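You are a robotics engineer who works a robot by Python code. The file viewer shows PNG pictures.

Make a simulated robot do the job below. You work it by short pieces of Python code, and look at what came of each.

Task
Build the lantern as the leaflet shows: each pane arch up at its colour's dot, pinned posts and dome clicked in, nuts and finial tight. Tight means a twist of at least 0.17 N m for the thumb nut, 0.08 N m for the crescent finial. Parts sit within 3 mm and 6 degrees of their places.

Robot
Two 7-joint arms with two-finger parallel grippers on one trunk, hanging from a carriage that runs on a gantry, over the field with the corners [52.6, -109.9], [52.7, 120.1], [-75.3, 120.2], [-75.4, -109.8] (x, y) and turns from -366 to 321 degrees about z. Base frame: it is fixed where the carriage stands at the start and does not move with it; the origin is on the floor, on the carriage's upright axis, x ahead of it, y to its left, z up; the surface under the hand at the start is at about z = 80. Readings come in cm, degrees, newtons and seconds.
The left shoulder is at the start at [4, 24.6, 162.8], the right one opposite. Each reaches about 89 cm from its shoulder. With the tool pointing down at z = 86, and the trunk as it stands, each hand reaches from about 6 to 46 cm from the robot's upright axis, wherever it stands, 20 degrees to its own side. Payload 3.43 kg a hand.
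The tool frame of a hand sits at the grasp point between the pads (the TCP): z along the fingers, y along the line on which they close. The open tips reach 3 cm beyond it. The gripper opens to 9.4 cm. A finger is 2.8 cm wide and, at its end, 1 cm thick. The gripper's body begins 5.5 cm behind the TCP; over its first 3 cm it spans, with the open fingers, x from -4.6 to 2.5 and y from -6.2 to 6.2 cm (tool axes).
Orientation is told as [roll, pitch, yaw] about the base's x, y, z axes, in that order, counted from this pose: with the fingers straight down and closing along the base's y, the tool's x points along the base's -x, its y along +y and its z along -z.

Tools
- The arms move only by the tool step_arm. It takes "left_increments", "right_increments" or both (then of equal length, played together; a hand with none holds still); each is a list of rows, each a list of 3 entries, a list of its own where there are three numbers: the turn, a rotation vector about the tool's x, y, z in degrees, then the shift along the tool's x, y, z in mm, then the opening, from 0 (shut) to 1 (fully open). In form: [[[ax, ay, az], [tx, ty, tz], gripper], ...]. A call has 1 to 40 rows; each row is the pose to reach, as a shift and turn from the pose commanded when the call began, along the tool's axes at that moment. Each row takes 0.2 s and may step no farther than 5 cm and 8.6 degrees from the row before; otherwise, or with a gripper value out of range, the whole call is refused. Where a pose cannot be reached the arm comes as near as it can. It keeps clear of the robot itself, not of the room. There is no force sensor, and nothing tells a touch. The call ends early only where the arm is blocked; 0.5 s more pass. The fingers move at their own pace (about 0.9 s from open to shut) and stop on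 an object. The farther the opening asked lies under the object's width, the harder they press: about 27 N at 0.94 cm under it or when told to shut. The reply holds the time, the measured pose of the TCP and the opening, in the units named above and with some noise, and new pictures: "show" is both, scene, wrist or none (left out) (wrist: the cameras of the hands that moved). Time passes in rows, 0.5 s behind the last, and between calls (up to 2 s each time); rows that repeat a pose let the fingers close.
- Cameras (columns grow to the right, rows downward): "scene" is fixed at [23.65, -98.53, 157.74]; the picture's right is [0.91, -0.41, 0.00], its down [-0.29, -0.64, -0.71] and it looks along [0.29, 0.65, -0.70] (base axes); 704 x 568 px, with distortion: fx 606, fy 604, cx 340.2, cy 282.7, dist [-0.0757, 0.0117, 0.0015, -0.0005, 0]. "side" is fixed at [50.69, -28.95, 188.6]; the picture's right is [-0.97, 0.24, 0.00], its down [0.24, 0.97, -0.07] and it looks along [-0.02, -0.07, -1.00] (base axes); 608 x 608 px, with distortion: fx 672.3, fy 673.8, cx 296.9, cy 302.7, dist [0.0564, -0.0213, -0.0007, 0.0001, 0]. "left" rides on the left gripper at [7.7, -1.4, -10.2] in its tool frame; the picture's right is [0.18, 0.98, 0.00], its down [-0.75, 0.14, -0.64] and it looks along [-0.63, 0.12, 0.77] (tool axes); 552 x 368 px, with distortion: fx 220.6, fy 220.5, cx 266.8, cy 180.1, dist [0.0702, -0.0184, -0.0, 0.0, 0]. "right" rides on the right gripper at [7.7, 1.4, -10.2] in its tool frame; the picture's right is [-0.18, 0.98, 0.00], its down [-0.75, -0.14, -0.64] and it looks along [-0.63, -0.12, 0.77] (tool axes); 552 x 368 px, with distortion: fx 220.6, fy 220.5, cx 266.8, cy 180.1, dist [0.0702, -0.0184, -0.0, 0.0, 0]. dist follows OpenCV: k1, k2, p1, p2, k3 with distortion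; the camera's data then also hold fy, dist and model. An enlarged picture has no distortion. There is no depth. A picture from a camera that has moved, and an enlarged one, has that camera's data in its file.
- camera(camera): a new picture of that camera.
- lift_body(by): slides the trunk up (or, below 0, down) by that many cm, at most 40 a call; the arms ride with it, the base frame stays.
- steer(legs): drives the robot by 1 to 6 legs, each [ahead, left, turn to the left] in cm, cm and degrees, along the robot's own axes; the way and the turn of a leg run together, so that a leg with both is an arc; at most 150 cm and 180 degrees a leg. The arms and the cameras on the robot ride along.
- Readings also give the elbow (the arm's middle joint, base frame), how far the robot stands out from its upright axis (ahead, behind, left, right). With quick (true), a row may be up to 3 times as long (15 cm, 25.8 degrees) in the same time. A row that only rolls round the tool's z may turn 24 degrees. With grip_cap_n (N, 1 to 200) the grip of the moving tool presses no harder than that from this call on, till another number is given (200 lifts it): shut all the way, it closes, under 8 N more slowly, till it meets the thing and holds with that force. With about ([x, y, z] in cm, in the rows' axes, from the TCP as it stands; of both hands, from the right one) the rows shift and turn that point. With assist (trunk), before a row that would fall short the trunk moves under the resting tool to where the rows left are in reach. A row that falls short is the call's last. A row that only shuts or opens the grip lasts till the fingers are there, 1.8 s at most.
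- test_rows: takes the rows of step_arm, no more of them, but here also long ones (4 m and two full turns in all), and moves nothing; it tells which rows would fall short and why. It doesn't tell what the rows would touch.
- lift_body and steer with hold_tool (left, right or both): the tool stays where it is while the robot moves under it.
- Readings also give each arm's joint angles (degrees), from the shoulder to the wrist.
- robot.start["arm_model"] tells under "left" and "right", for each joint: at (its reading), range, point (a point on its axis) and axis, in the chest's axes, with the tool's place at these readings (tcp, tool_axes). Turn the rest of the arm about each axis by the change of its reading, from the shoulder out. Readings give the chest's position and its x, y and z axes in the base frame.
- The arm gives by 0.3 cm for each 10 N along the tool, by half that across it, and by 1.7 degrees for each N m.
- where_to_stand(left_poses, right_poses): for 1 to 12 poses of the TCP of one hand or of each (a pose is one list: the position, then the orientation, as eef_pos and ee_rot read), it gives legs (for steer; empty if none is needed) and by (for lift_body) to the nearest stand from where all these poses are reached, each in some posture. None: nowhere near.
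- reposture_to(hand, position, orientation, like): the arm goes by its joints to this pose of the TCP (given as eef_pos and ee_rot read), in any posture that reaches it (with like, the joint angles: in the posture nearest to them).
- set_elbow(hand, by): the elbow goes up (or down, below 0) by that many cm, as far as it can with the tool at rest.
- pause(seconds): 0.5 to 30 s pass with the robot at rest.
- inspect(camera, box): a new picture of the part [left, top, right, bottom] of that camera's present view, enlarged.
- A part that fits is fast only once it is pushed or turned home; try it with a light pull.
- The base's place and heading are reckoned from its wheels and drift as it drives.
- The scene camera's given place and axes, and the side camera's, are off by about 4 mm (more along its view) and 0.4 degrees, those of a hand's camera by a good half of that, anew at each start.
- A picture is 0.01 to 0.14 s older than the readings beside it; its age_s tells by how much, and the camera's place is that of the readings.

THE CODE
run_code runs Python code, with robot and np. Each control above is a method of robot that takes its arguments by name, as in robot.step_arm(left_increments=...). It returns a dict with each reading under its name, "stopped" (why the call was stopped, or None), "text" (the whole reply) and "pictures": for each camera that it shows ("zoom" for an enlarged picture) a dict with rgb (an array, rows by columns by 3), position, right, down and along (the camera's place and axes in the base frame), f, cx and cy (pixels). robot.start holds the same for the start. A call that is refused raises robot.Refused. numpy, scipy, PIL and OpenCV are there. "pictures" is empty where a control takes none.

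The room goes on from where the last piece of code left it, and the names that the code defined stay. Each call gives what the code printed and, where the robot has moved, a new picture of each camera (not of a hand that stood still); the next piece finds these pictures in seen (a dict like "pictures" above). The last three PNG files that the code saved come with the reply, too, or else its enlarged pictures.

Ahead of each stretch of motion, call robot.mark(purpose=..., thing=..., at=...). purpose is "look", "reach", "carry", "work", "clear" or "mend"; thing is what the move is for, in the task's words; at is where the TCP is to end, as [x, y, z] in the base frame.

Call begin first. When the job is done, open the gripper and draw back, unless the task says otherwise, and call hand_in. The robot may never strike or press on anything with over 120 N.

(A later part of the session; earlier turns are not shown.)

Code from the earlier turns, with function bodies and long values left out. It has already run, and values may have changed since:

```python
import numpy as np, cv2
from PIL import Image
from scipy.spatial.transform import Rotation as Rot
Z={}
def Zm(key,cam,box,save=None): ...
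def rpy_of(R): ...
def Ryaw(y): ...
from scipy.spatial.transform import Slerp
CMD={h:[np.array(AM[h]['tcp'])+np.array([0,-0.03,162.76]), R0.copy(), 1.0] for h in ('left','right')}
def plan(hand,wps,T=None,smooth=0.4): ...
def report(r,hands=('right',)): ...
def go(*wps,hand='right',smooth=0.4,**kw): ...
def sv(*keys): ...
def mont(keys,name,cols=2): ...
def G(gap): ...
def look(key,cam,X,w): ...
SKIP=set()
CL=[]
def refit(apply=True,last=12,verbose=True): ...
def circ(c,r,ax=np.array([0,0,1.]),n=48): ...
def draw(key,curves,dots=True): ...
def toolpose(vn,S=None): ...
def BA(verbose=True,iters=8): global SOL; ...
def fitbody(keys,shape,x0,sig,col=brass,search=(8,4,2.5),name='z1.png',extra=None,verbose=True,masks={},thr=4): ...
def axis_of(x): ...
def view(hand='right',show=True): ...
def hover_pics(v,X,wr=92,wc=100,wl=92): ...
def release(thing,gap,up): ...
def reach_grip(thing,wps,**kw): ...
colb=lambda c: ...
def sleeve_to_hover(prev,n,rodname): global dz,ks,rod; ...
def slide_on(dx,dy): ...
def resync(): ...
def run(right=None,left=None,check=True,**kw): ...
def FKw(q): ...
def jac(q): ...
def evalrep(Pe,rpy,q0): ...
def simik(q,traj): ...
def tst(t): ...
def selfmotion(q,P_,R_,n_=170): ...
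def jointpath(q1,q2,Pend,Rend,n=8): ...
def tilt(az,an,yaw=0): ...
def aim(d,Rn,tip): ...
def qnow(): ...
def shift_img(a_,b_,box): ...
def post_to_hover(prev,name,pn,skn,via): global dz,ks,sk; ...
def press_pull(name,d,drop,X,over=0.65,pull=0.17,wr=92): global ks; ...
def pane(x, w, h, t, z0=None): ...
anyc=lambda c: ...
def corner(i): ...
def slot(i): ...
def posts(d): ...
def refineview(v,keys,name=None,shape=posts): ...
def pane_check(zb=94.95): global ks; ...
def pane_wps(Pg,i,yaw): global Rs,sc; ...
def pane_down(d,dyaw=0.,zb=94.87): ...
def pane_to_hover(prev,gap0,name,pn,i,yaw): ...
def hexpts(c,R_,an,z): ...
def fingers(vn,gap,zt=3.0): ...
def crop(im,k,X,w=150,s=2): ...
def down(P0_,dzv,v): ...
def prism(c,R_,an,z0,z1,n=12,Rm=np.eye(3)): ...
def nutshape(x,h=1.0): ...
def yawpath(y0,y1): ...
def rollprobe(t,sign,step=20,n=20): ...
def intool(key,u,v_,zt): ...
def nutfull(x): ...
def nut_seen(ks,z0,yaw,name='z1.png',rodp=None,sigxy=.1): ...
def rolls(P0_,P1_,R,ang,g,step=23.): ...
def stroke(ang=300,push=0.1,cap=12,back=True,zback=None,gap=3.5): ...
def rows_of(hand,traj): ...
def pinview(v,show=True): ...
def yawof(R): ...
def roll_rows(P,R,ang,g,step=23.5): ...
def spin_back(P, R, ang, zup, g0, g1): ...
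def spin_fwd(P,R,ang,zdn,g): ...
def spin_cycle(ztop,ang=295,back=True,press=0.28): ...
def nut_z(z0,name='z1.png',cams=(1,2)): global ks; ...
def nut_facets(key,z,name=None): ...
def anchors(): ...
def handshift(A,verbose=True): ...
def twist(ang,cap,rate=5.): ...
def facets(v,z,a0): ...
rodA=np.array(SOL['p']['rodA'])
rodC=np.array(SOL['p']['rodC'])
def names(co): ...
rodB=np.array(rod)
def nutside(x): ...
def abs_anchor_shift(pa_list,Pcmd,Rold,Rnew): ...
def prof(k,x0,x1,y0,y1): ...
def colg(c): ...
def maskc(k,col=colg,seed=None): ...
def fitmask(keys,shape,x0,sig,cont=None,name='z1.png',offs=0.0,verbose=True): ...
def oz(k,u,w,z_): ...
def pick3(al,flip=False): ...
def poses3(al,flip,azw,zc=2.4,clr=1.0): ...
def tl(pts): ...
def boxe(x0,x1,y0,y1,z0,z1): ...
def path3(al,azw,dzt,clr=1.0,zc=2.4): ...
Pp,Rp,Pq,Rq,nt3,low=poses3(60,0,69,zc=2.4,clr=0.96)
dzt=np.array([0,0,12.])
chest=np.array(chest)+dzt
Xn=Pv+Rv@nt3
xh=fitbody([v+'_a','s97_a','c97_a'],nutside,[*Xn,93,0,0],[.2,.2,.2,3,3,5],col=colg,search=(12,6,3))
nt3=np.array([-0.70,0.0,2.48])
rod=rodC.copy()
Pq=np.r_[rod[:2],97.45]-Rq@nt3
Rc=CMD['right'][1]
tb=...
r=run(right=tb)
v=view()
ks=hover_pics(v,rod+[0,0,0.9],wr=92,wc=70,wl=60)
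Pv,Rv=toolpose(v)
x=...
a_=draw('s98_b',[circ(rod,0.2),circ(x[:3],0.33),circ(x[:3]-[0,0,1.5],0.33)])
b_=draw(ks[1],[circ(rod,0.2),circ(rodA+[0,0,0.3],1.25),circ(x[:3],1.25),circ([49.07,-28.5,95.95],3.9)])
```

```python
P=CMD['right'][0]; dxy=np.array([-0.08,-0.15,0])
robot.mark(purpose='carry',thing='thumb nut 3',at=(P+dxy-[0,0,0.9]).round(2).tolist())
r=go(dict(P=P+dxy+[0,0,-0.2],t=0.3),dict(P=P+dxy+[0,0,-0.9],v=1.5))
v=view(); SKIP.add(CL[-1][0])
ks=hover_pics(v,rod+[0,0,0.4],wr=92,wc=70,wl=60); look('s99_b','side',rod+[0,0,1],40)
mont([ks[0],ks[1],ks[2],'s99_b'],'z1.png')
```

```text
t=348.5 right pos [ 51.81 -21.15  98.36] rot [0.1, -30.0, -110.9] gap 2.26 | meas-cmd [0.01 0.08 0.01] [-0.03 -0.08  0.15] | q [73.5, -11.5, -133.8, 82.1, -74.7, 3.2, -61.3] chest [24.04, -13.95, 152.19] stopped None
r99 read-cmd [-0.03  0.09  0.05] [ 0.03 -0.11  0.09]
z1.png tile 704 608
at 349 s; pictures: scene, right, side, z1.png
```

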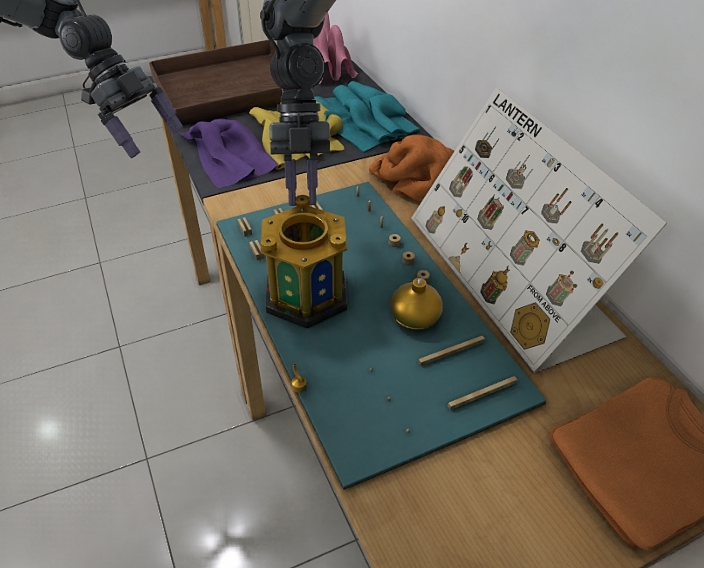

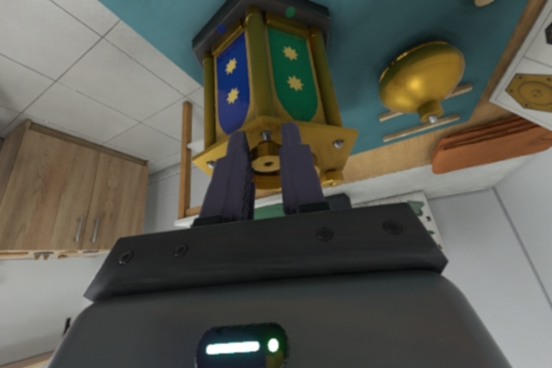

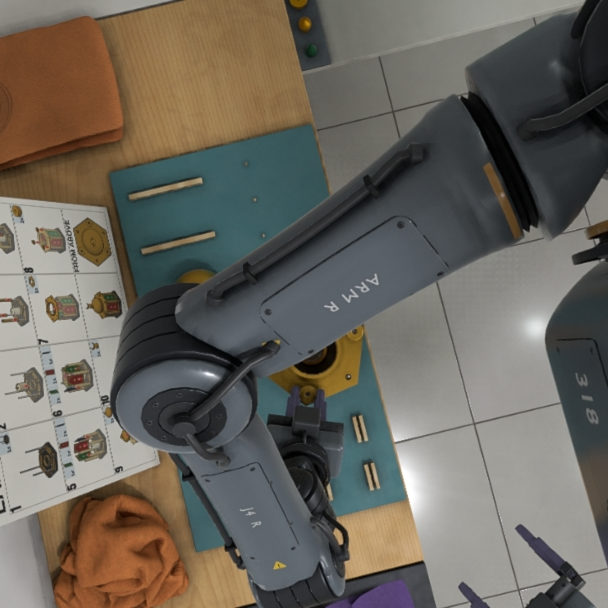

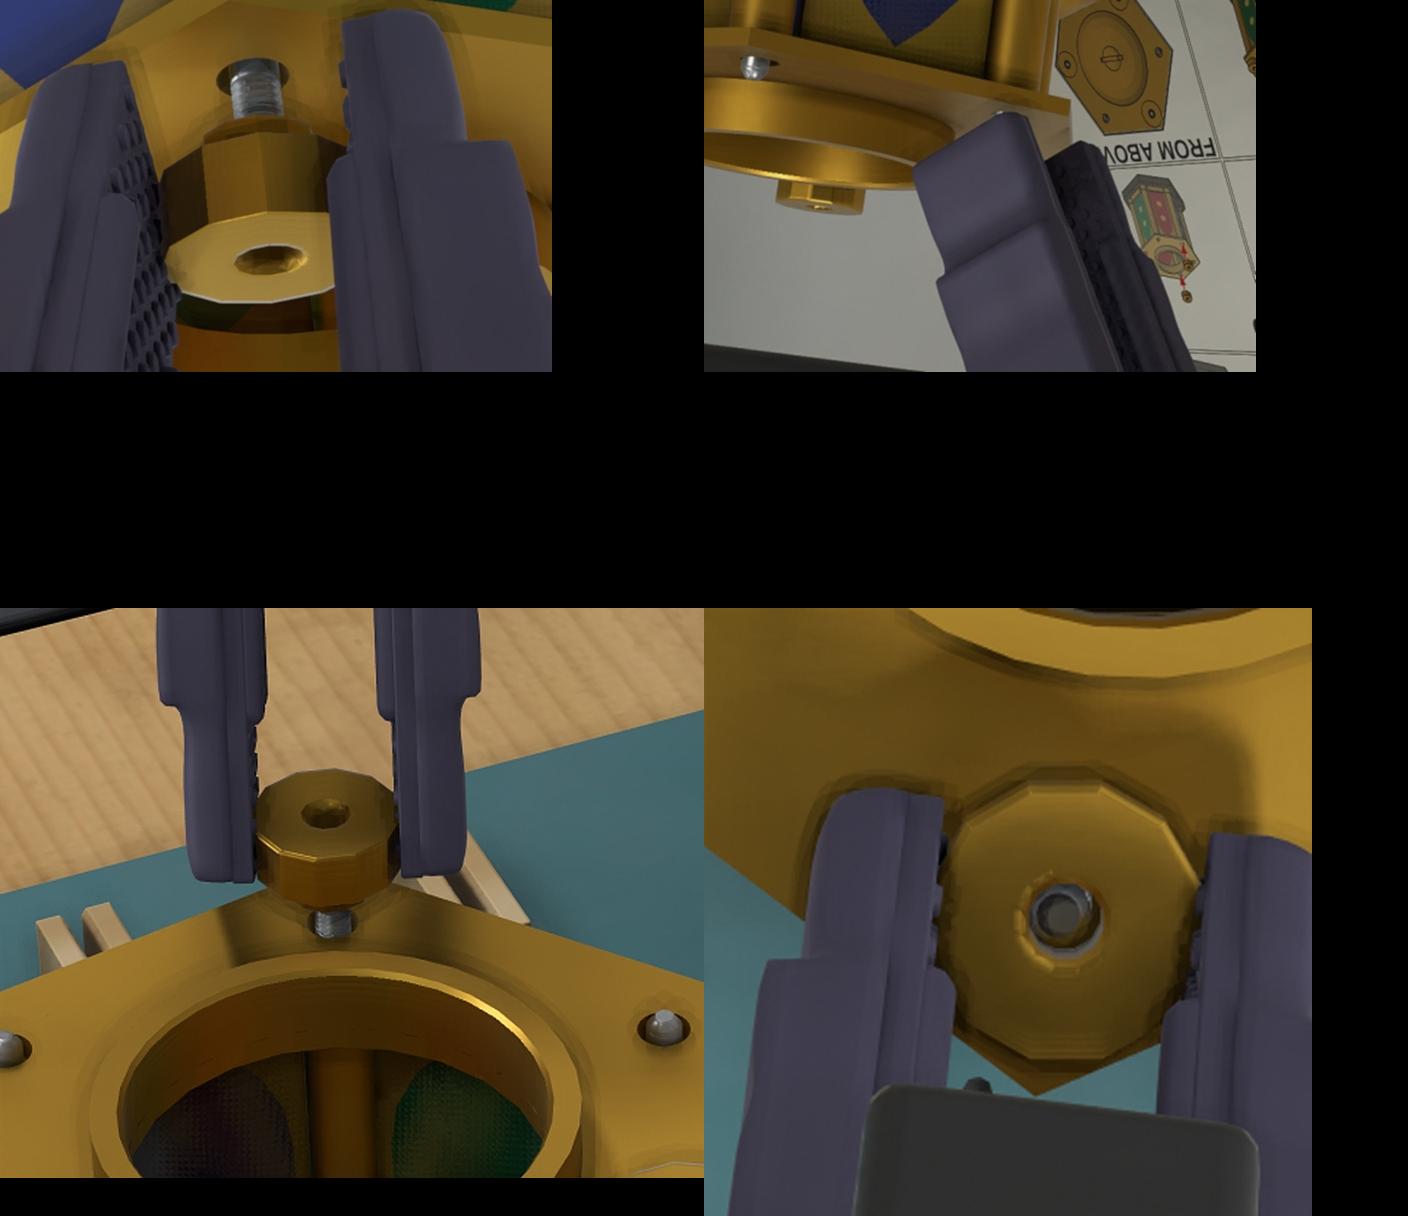

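```python
P,R,g=CMD['right']
robot.mark(purpose='clear',thing='thumb nut 3',at=[*rod[:2].round(2).tolist(),100.0])
r=run(right=[(P,R,G(3.4))],grip_cap_n=200)
v=view(show=False); SKIP.add(CL[-1][0])
ks=hover_pics(v,rod+[0,0,0.4],wr=92,wc=70,wl=60); look('s100_b','side',rod+[0,0,1],60)
x=fitbody([ks[0],ks[2]],lambda x:[prism(x[:3],1.23,0,-1.0,0,n=48)],[*rod[:2],96.66],[.02,.02,.2],col=colb,search=(8,4,2.5))
if abs(x[2]-96.66)<0.1:
    Pu=np.r_[rod[:2],99.98]
    e_=np.array([np.sin(np.radians(69)),-np.cos(np.radians(69)),0])
    tt=plan('right',[dict(P=Pu+[0.15,0.4,0.45],R=Slerp([0,1],Rot.from_matrix([R,Ryaw(249)]))(0.7).as_matrix(),v=6),dict(P=Pu,R=Ryaw(270))])
    tt+=[(Pu,Ryaw(y_),G(1.0)) for y_ in (290,310,320)]
    t2=spin_fwd(Pu,Ryaw(320),305,96.66+3.0-0.05-0.28,G(1.0))
    print(len(tt),tst(tt+t2)); print(simik(qnow(),tt+t2)[[len(tt)-1,-1]].round(0))
    for p_,R_,g_ in tt: print(p_.round(2),rpy_of(R_).round(0),min((p_+R_@[a_,b_,3])[2] for a_ in (-1.4,1.4) for b_ in (-2.8,2.8)).round(2))
```

```text
t=349.3 right pos [ 51.79 -21.16  98.35] rot [0.1, -30.0, -110.9] gap 3.43 | meas-cmd [-0.01  0.07  0.  ] [-0.03 -0.08  0.15] | q [73.5, -11.4, -133.8, 82.1, -74.6, 3.1, -61.3] chest [24.04, -13.96, 152.19] stopped None
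fit [ 51.215 -22.873  96.692] delta [-0.005 -0.067  0.032] inl {'r100_a': 117, 'c100_a': 105}
11 every row is in reach
[[  88.    3. -145.  112.  -38.  -20. -129.]
 [  49.   27.  -95.  107.  -76.  -42.  151.]]
[ 51.76 -21.35  98.55] [   0.  -28. -111.] 95.24
[ 51.65 -21.64  99.07] [   0.  -23. -111.] 95.76
[ 51.5  -22.04  99.78] [  -0.  -15. -111.] 96.52
[ 51.39 -22.36 100.22] [  -0.  -10. -109.] 97.02
[ 51.32 -22.55 100.27] [  -0.   -6. -103.] 97.12
[ 51.27 -22.68 100.12] [ -0.  -3. -97.] 97.04
[ 51.23 -22.77 100.02] [ -0.  -1. -92.] 96.99
[ 51.22 -22.81  99.98] [  0.   0. -90.] 96.98
[ 51.22 -22.81  99.98] [  0.   0. -70.] 96.98
[ 51.22 -22.81  99.98] [  0.   0. -50.] 96.98
[ 51.22 -22.81  99.98] [  0.   0. -40.] 96.98
at 349 s; pictures: scene, right, side, z1.png
```

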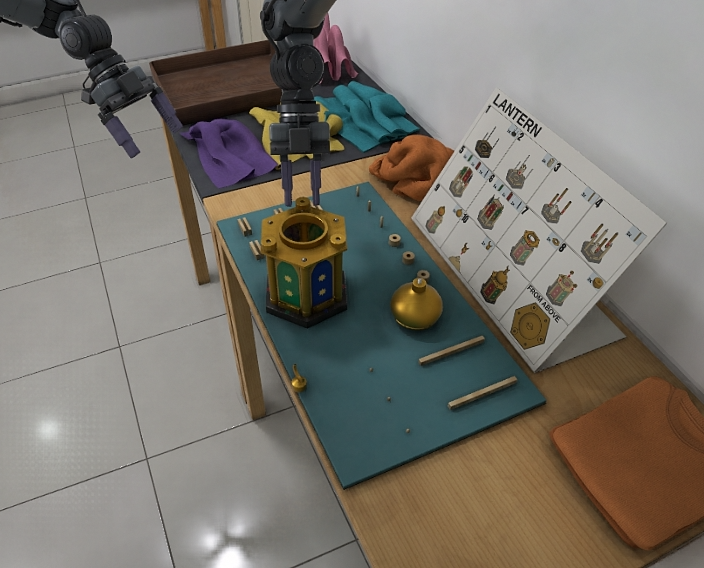

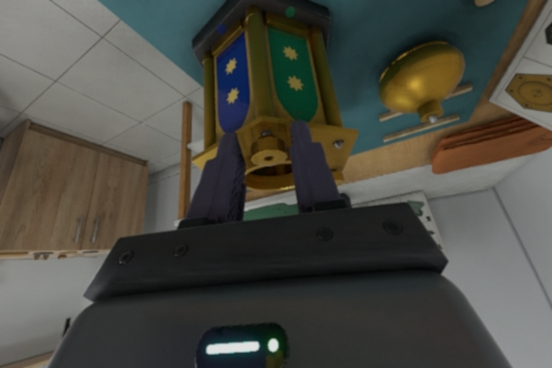

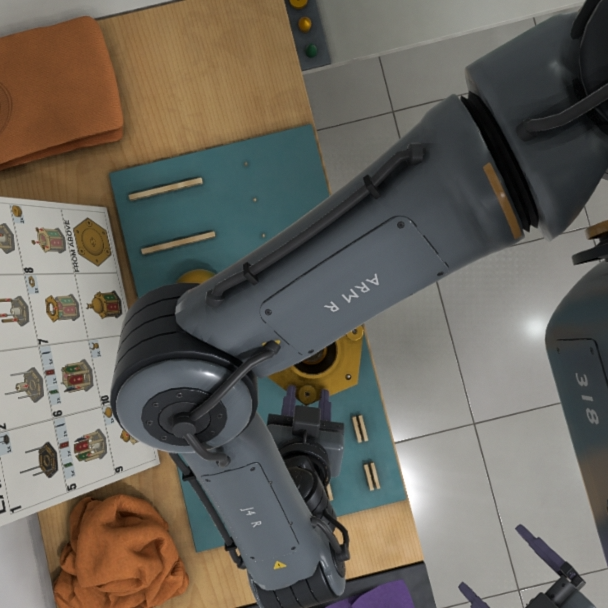

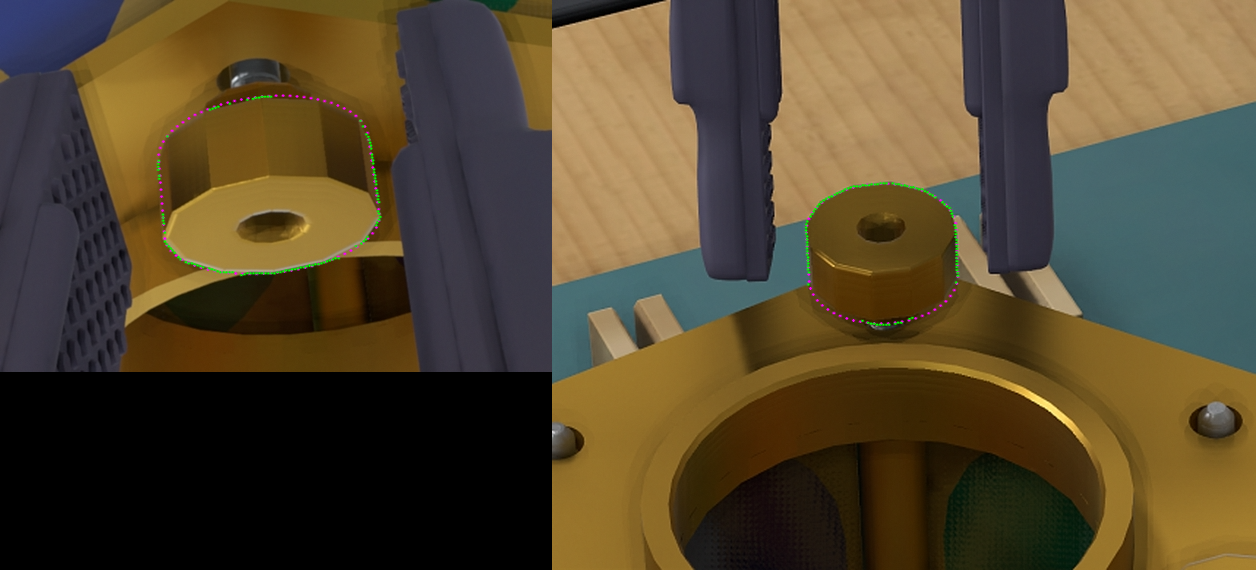

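```python
robot.mark(purpose='work',thing='thumb nut 3',at=[*rod[:2].round(2).tolist(),99.3])
r=run(right=tt)
v=view(); print(r['text'][r['text'].find('right joints allow'):][:70])
# left camera: re-reference after the trunk's round trip
look('l101_b','left',rodA+[0,0,-1],30); print(shift_img('l90_b','l101_b',[280,20,550,150]))
x=nut_z(96.67); z_start=x[2]
r=spin_cycle(96.67,ang=305)
x=nut_z(96.6)
```

```text
t=351.9 right pos [ 51.26 -22.73 100.04] rot [0.1, -0.1, -39.5] gap 0.91 | meas-cmd [0.04 0.08 0.06] [ 0.01 -0.14  0.5 ] | q [76.3, 15.5, -128.7, 110.9, -53.6, -26.9, -138.9] chest [23.99, -13.88, 152.25] stopped None
r101 read-cmd [-0.02  0.09  0.01] [ 0.03 -0.14  0.42]
right joints allow a turn about the tool's z of: [320.0, -40.0]
trunk 
[-0.48  2.8 ]
fit [ 51.239 -22.797  96.708] delta [0.019 0.008 0.038] inl {'l102_a': 52, 'c102_a': 68}
t=359.0 right pos [ 51.27 -22.73 100.02] rot [0.1, -0.2, -39.8] gap 0.91 | meas-cmd [0.05 0.08 0.05] [-0.05 -0.22  0.2 ] | q [75.1, 16.4, -127.5, 110.5, -54.3, -27.4, -139.8] chest [23.77, -13.97, 152.28] stopped None
fit [ 51.247 -22.805  96.638] delta [0.027 0.001 0.038] inl {'l103_a': 43, 'c103_a': 62}
at 359 s; pictures: scene, right, side, z1.png
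```

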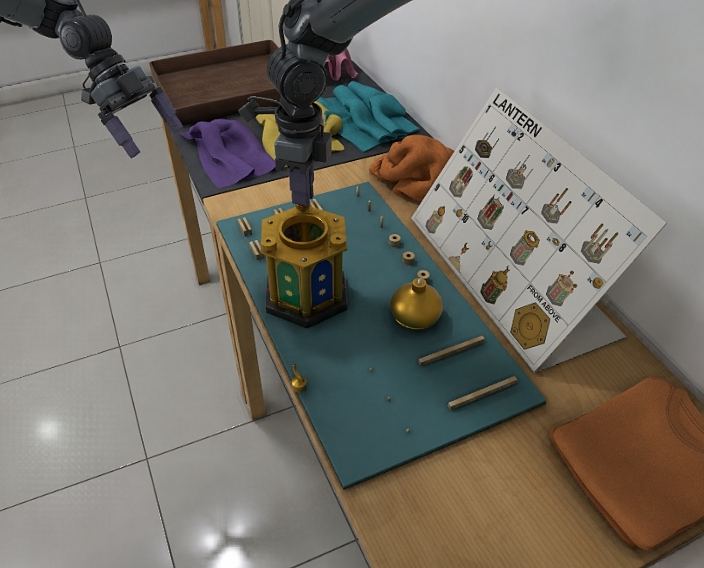

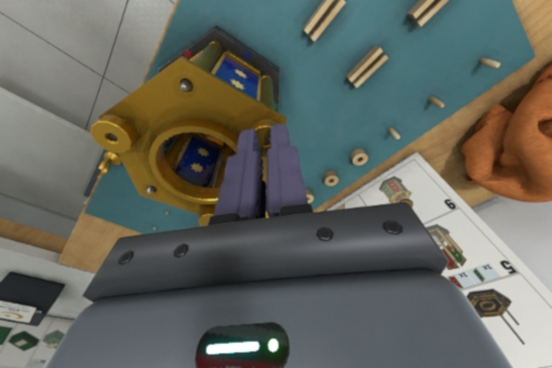

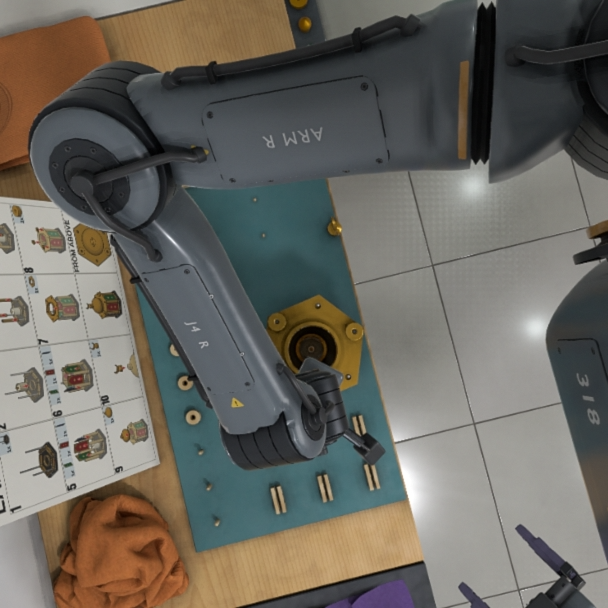

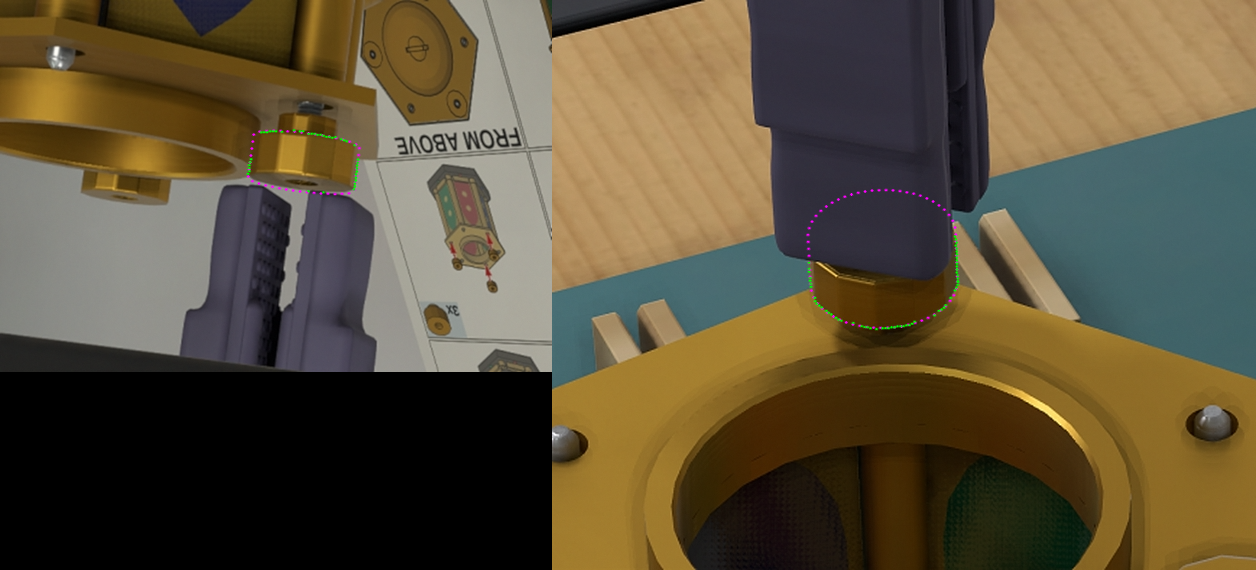

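```python
zt=96.638; bias=0.045
for i in range(3):
    r=spin_cycle(zt-bias,ang=315)
    x=nut_z(zt-0.088)
    if abs(x[2]-(zt-0.088))>0.05: print('unexpected'); break
    zt=x[2]
else:
    r=spin_cycle(zt-bias,ang=315,back=170)
    x=nut_z(zt-0.07)
```

```text
t=366.1 right pos [ 51.13 -22.71  99.86] rot [0.1, -0.1, -40.0] gap 0.91 | meas-cmd [-0.09  0.1  -0.03] [ 0.01 -0.14  0.  ] | q [74.9, 16.5, -127.3, 110.5, -54.5, -27.5, -139.7] chest [23.76, -13.97, 152.23] stopped None
fit [ 51.251 -22.784  96.545] delta [ 0.031  0.022 -0.005] inl {'l104_a': 42, 'c104_a': 65}
t=373.0 right pos [ 51.12 -22.71  99.83] rot [0.0, -0.1, -40.0] gap 0.91 | meas-cmd [-0.1   0.1   0.03] [-0.06 -0.08  0.  ] | q [77.4, 14.6, -130.3, 111.0, -52.1, -26.2, -138.0] chest [23.99, -14.05, 152.21] stopped None
fit [ 51.23  -22.799  96.472] delta [0.01  0.007 0.016] inl {'l105_a': 47, 'c105_a': 62}
t=380.0 right pos [ 51.28 -22.57  99.69] rot [-0.1, -0.1, -40.0] gap 0.91 | meas-cmd [ 0.06  0.24 -0.04] [-0.14 -0.01 -0.  ] | q [76.7, 14.8, -129.8, 110.5, -52.5, -26.4, -138.5] chest [23.96, -13.9, 152.32] stopped None
fit [ 51.252 -22.793  96.38 ] delta [ 0.032  0.013 -0.004] inl {'l106_a': 46, 'c106_a': 75}
t=385.8 right pos [ 51.35 -22.63  99.63] rot [-0.1, 0.3, 175.2] gap 0.91 | meas-cmd [ 0.13  0.18 -0.01] [ 0.07 -0.31  0.2 ] | q [71.0, 19.0, -122.5, 109.6, -58.1, -29.5, 2.4] chest [23.97, -13.9, 152.33] stopped None
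fit [ 51.252 -22.792  96.307] delta [ 0.033  0.013 -0.004] inl {'l107_a': 45, 'c107_a': 65}
at 386 s; pictures: scene, right, side, z1.png
```

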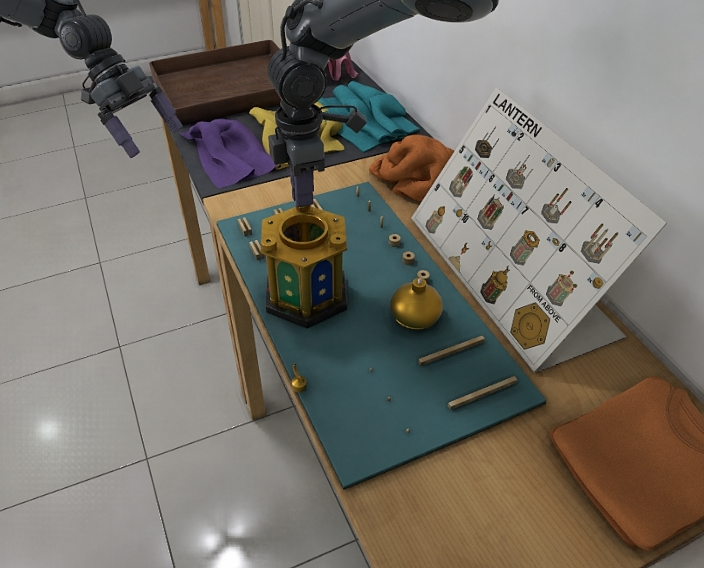

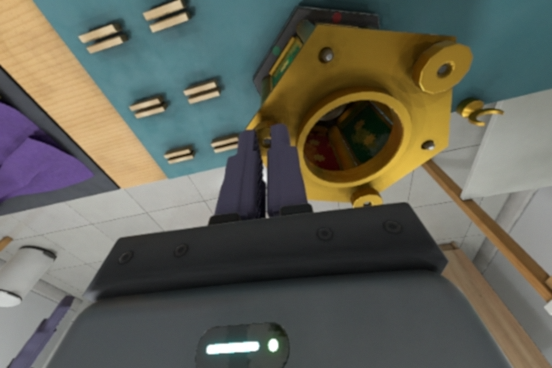

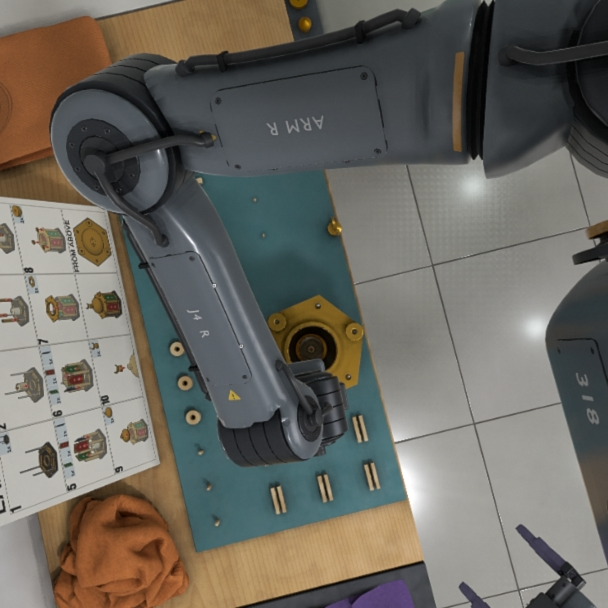

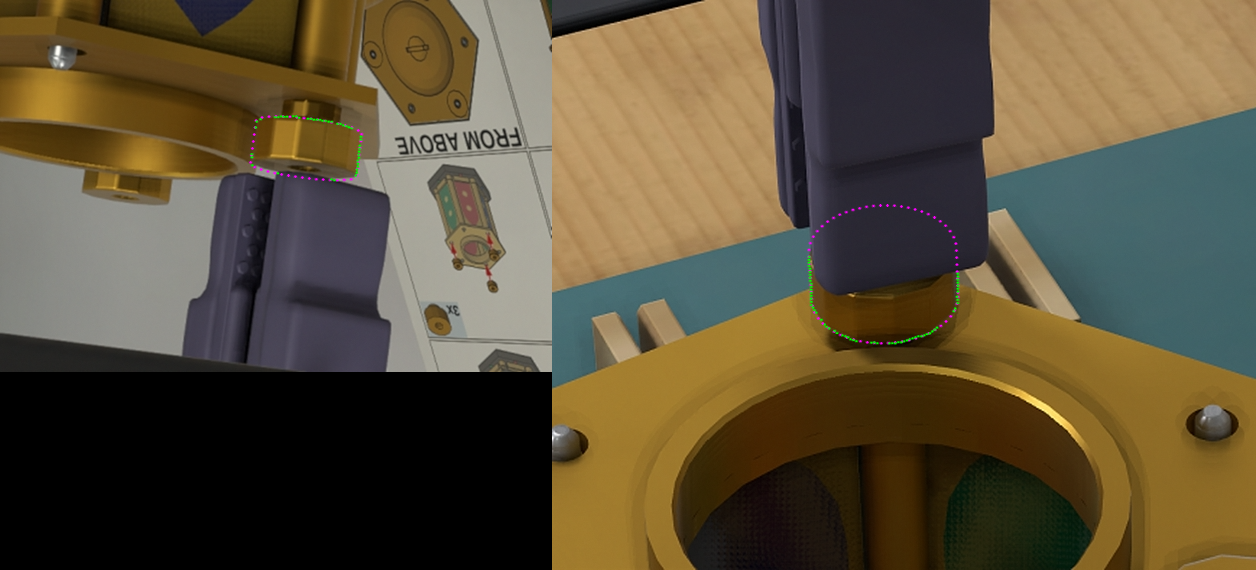

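```python
P,R,g=CMD['right']; Pu=np.r_[P[:2],99.5]; Pt=np.r_[rod[:2]-[0.02,0.06],98.35]
tt=spin_fwd(P,R,92,96.26+3.0-0.05-0.28,g); Re=tt[-1][1]
tt+=[(Pu,Re,G(1.0)),(Pu,Re,G(3.4)),(0.5*(Pu+Pt),Re,G(3.4)),(Pt,Re,G(3.4))]
r=run(right=tt)
v=view()
x=facets(v,96.25,0); x=facets(v,96.25,15)
```

```text
t=389.1 right pos [ 51.26 -22.8   98.34] rot [0.0, 0.0, 83.2] gap 3.39 | meas-cmd [ 0.06  0.07 -0.01] [0.  0.  0.2] | q [57.5, 24.8, -107.2, 106.1, -67.1, -36.7, 85.3] chest [23.96, -13.9, 152.31] stopped None
r108 read-cmd [ 0.04  0.05 -0.05] [-0.09  0.01  0.07]
corners at 2.6 nut in tool [-0.08 -0.03  2.08]
corners at 2.9 nut in tool [-0.08 -0.03  2.08]
at 389 s; pictures: scene, right, side, z1.png
```

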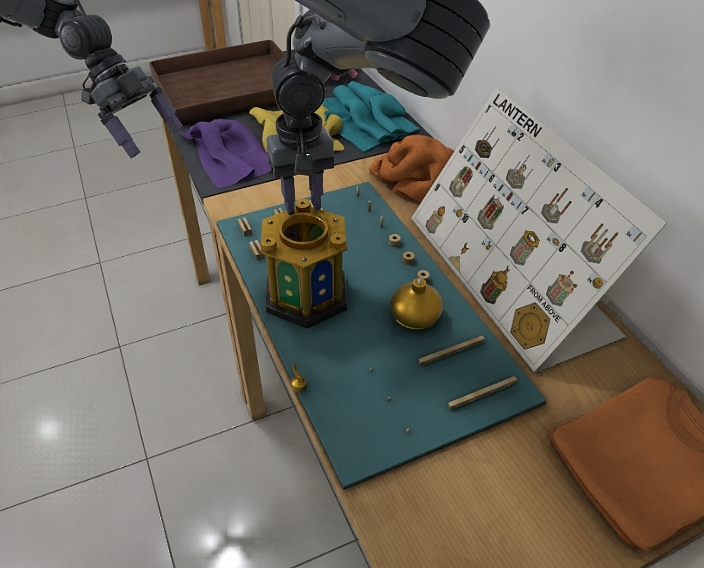

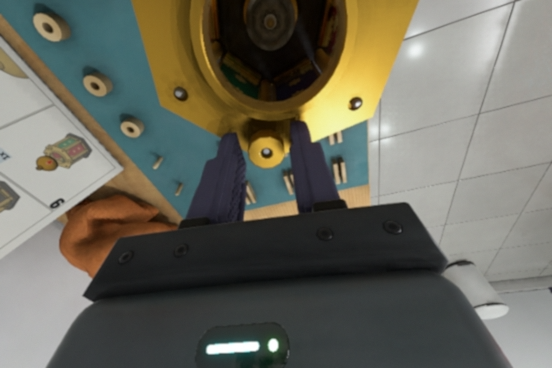

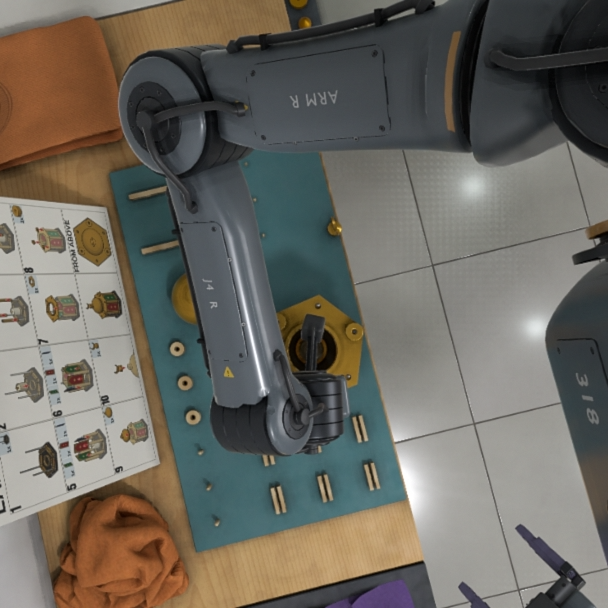

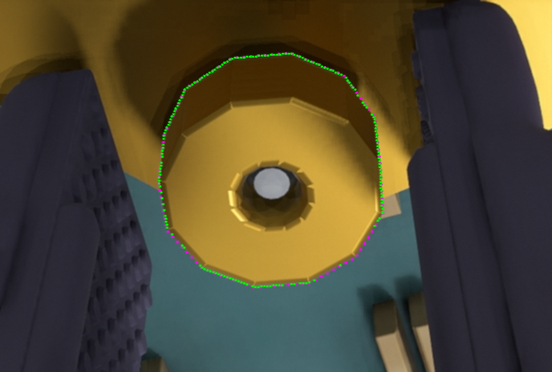

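```python
P,R,g=CMD['right']; P=P+R@np.array([-0.05,-0.02,0])
Rf=Ryaw(77.7)
tt=[(P,Rf,g),(P,Rf,0.)]+[(P,Ryaw(77.7-a_),0.) for a_ in (3,6,9,11,12,12.6,13)]
r=run(right=tt,grip_cap_n=200)
v=view(); SKIP.add(CL[-1][0])
x=facets(v,96.25,2.7); x=facets(v,96.25,-10)
A=anchors(); print(len(A))
```

```text
t=391.4 right pos [ 51.28 -22.77  98.35] rot [-0.1, 0.1, 65.4] gap 2.28 | meas-cmd [0.05 0.05 0.  ] [-0.13 -0.05  0.7 ] | q [54.8, 25.6, -103.7, 105.7, -69.3, -38.3, 101.7] chest [23.96, -13.9, 152.31] stopped None
r109 read-cmd [ 0.01  0.   -0.06] [-0.09 -0.02  0.62]
corners at 21.1 nut in tool [-0.04 -0.    2.07]
corners at 21.1 nut in tool [-0.04 -0.    2.07]
8
at 391 s; pictures: scene, right, side, z1.png
```

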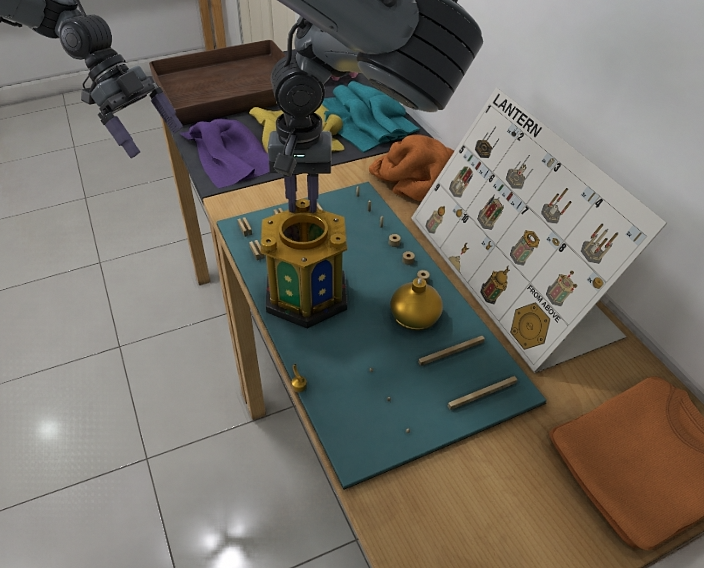

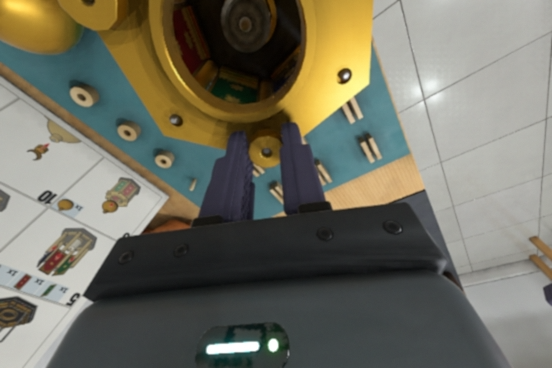

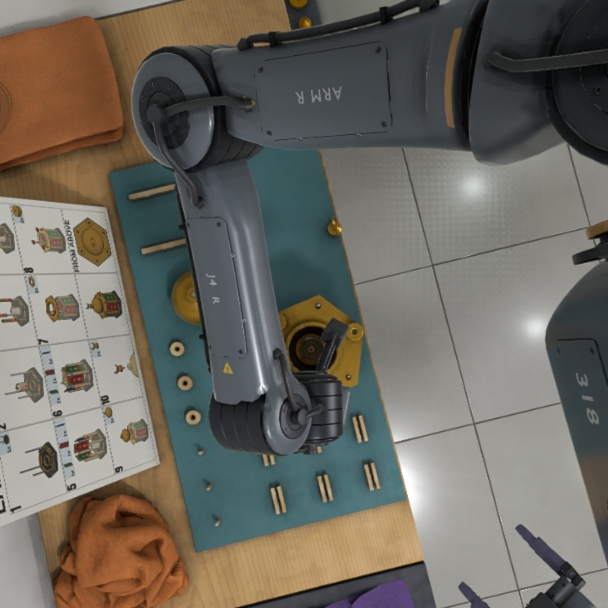

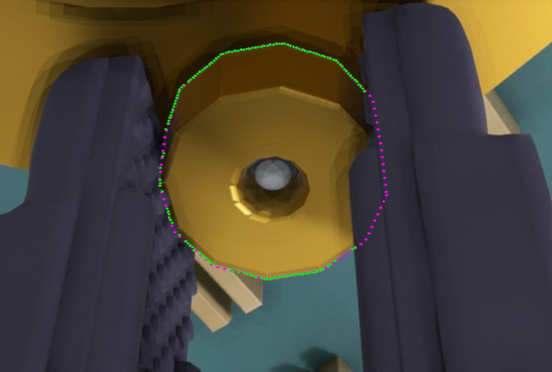

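```python
P,R,g=CMD['right']
r=run(right=[(P,Ryaw(64.7-a_),0.) for a_ in (1.5,3,4,4.6,5)])
v=view(); SKIP.add(CL[-1][0])
x=facets(v,96.25,21); 
A=anchors(); print(len(A))
```

```text
t=392.6 right pos [ 51.37 -22.78  98.41] rot [0.0, 0.0, 60.3] gap 2.37 | meas-cmd [0.14 0.04 0.06] [0.  0.  0.6] | q [54.0, 25.7, -102.7, 105.6, -69.8, -38.7, 106.3] chest [23.96, -13.9, 152.31] stopped None
r110 read-cmd [ 0.07 -0.01  0.  ] [-0.05 -0.04  0.59]
corners at 20.6 nut in tool [-0.01 -0.01  2.1 ]
8
at 393 s; pictures: scene, right, side, z1.png
```

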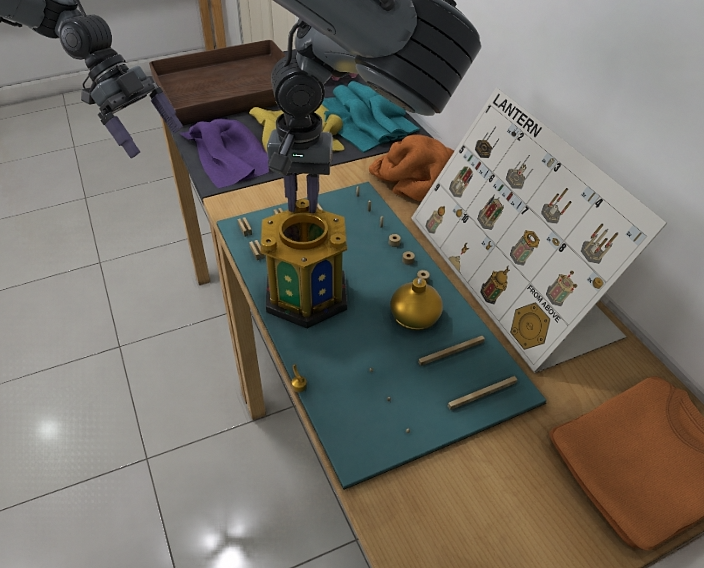

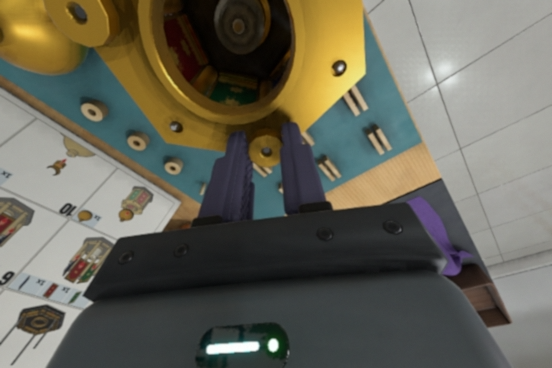

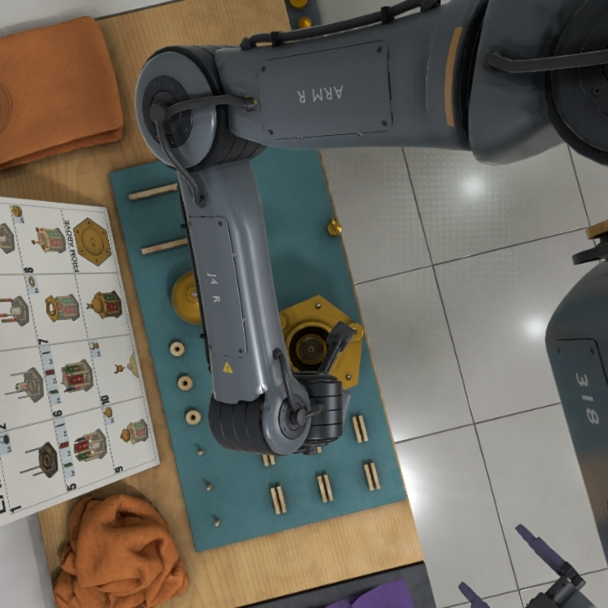

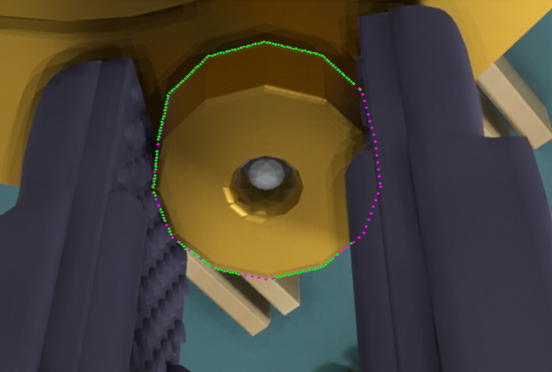

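```python
r=release('thumb nut 3',3.4,0)
v=view()
d=handshift(A); print('torque est',d[5]/1.7)
x=facets(v,96.25,21)
look('c111_do','scene',[64.2,-40.6,85],100)
Zm('c111_lf','scene',[415,195,505,290]); Zm('s111_lf','side',[85,335,165,450]) if False else None
mont(['s94_do','c111_do','r94_do','c111_lf'],'z2.png')
print(SOL['p']['domeneck'],SOL['p']['domepin'],[k for k in Z if 'do' in k or 'lf' in k or 'leaf' in k])
```

```text
t=393.4 right pos [ 51.37 -22.78  98.41] rot [-0.1, 0.0, 59.8] gap 3.34 | meas-cmd [0.14 0.04 0.06] [-0.05 -0.09  0.1 ] | q [53.9, 25.8, -102.6, 105.6, -69.9, -38.7, 106.8] chest [23.96, -13.9, 152.31] stopped None
r111 read-cmd [0.07 0.07 0.05] [-0.02 -0.05  0.11]
8 anchors; shift [-0.003  0.003 -0.001] turn [ 0.004  0.016 -0.587] sd yaw 0.011 rms 1.74
torque est -0.34511893733961324
corners at 20.4 nut in tool [-0.02 -0.02  2.12]
z2.png tile 704 608
[ 64.141 -40.609  88.719] [ 64.142 -40.606  89.512] ['s_do', 's94_do', 'r94_do', 'c111_do', 'c111_lf']
at 393 s; pictures: scene, right, side, z1.png, z2.png
```

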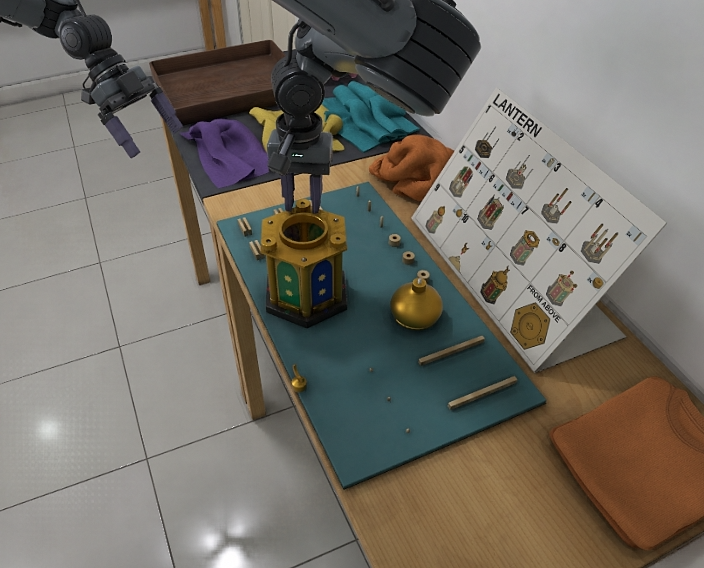

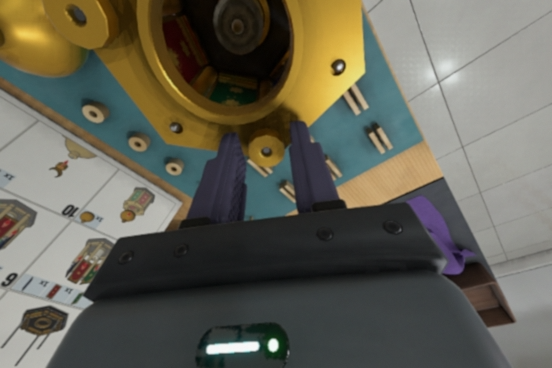

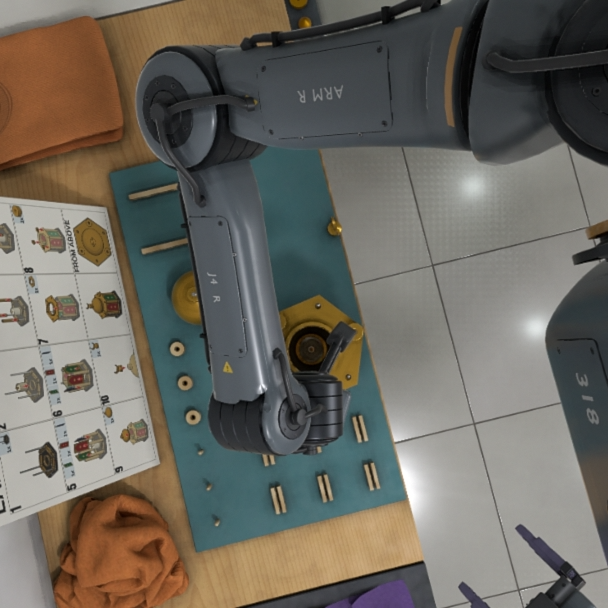

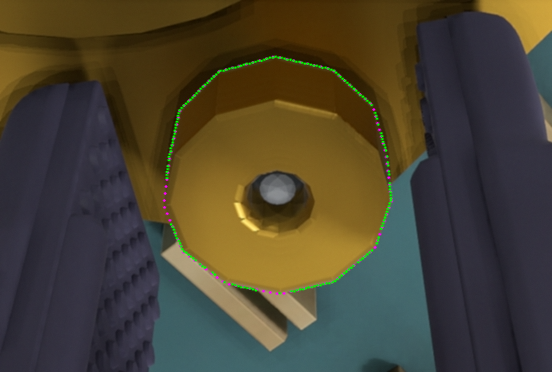

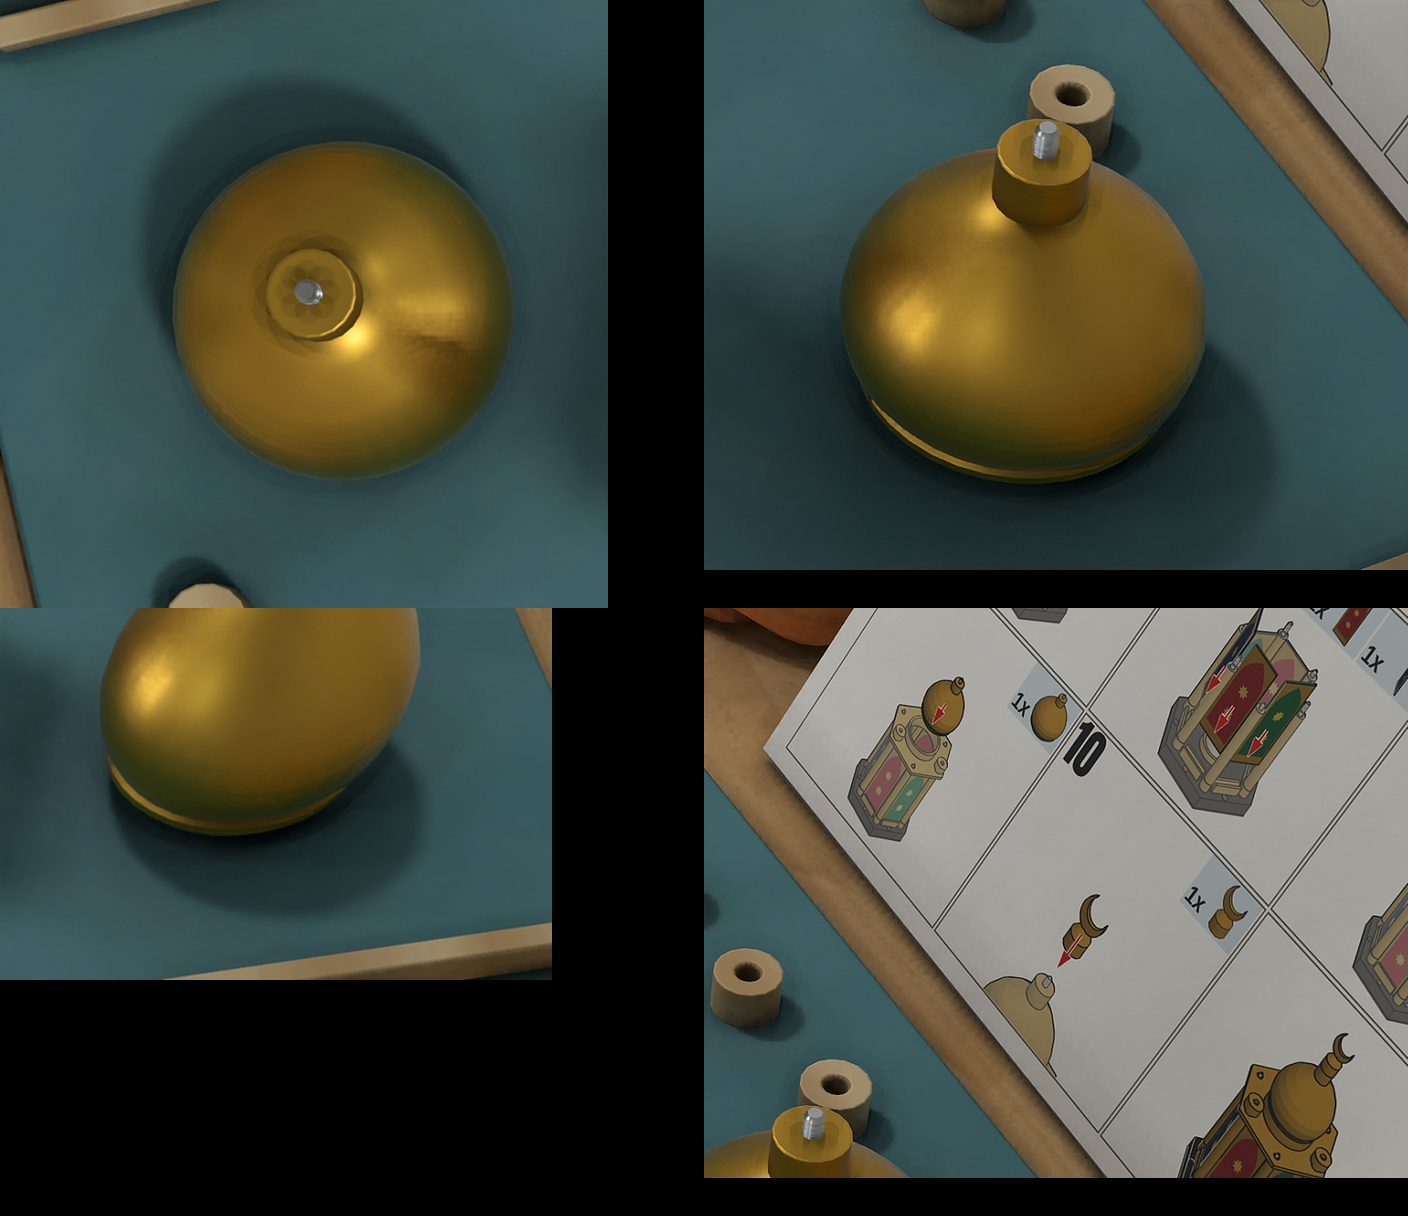

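```python
refit(verbose=False)
rod=rodB.copy(); P,R,g=CMD['right']; Pt=np.r_[52.94,-33.36,98.35]
robot.mark(purpose='reach',thing='thumb nut 1',at=Pt.round(2).tolist())
r=go(dict(P=P+[0,0,2.4],v=10),dict(P=Pt+[0,0,2.4],R=Ryaw(119.2)),dict(P=Pt,v=6))
v=view()
x=facets(v,96.25,14.2)
```

```text
t=396.5 right pos [ 52.92 -33.28  98.35] rot [-0.1, -0.1, 119.4] gap 3.34 | meas-cmd [-0.02  0.08  0.  ] [ 0.14 -0.04  0.2 ] | q [62.5, 42.3, -112.7, 111.5, -56.4, -33.2, 34.0] chest [23.96, -13.9, 152.27] stopped None
r112 read-cmd [-0.08 -0.01 -0.01] [ 0.14 -0.06  0.11]
corners at 14.2 nut in tool [-0.07 -0.05  2.1 ]
at 396 s; pictures: scene, right, side, z1.png
```

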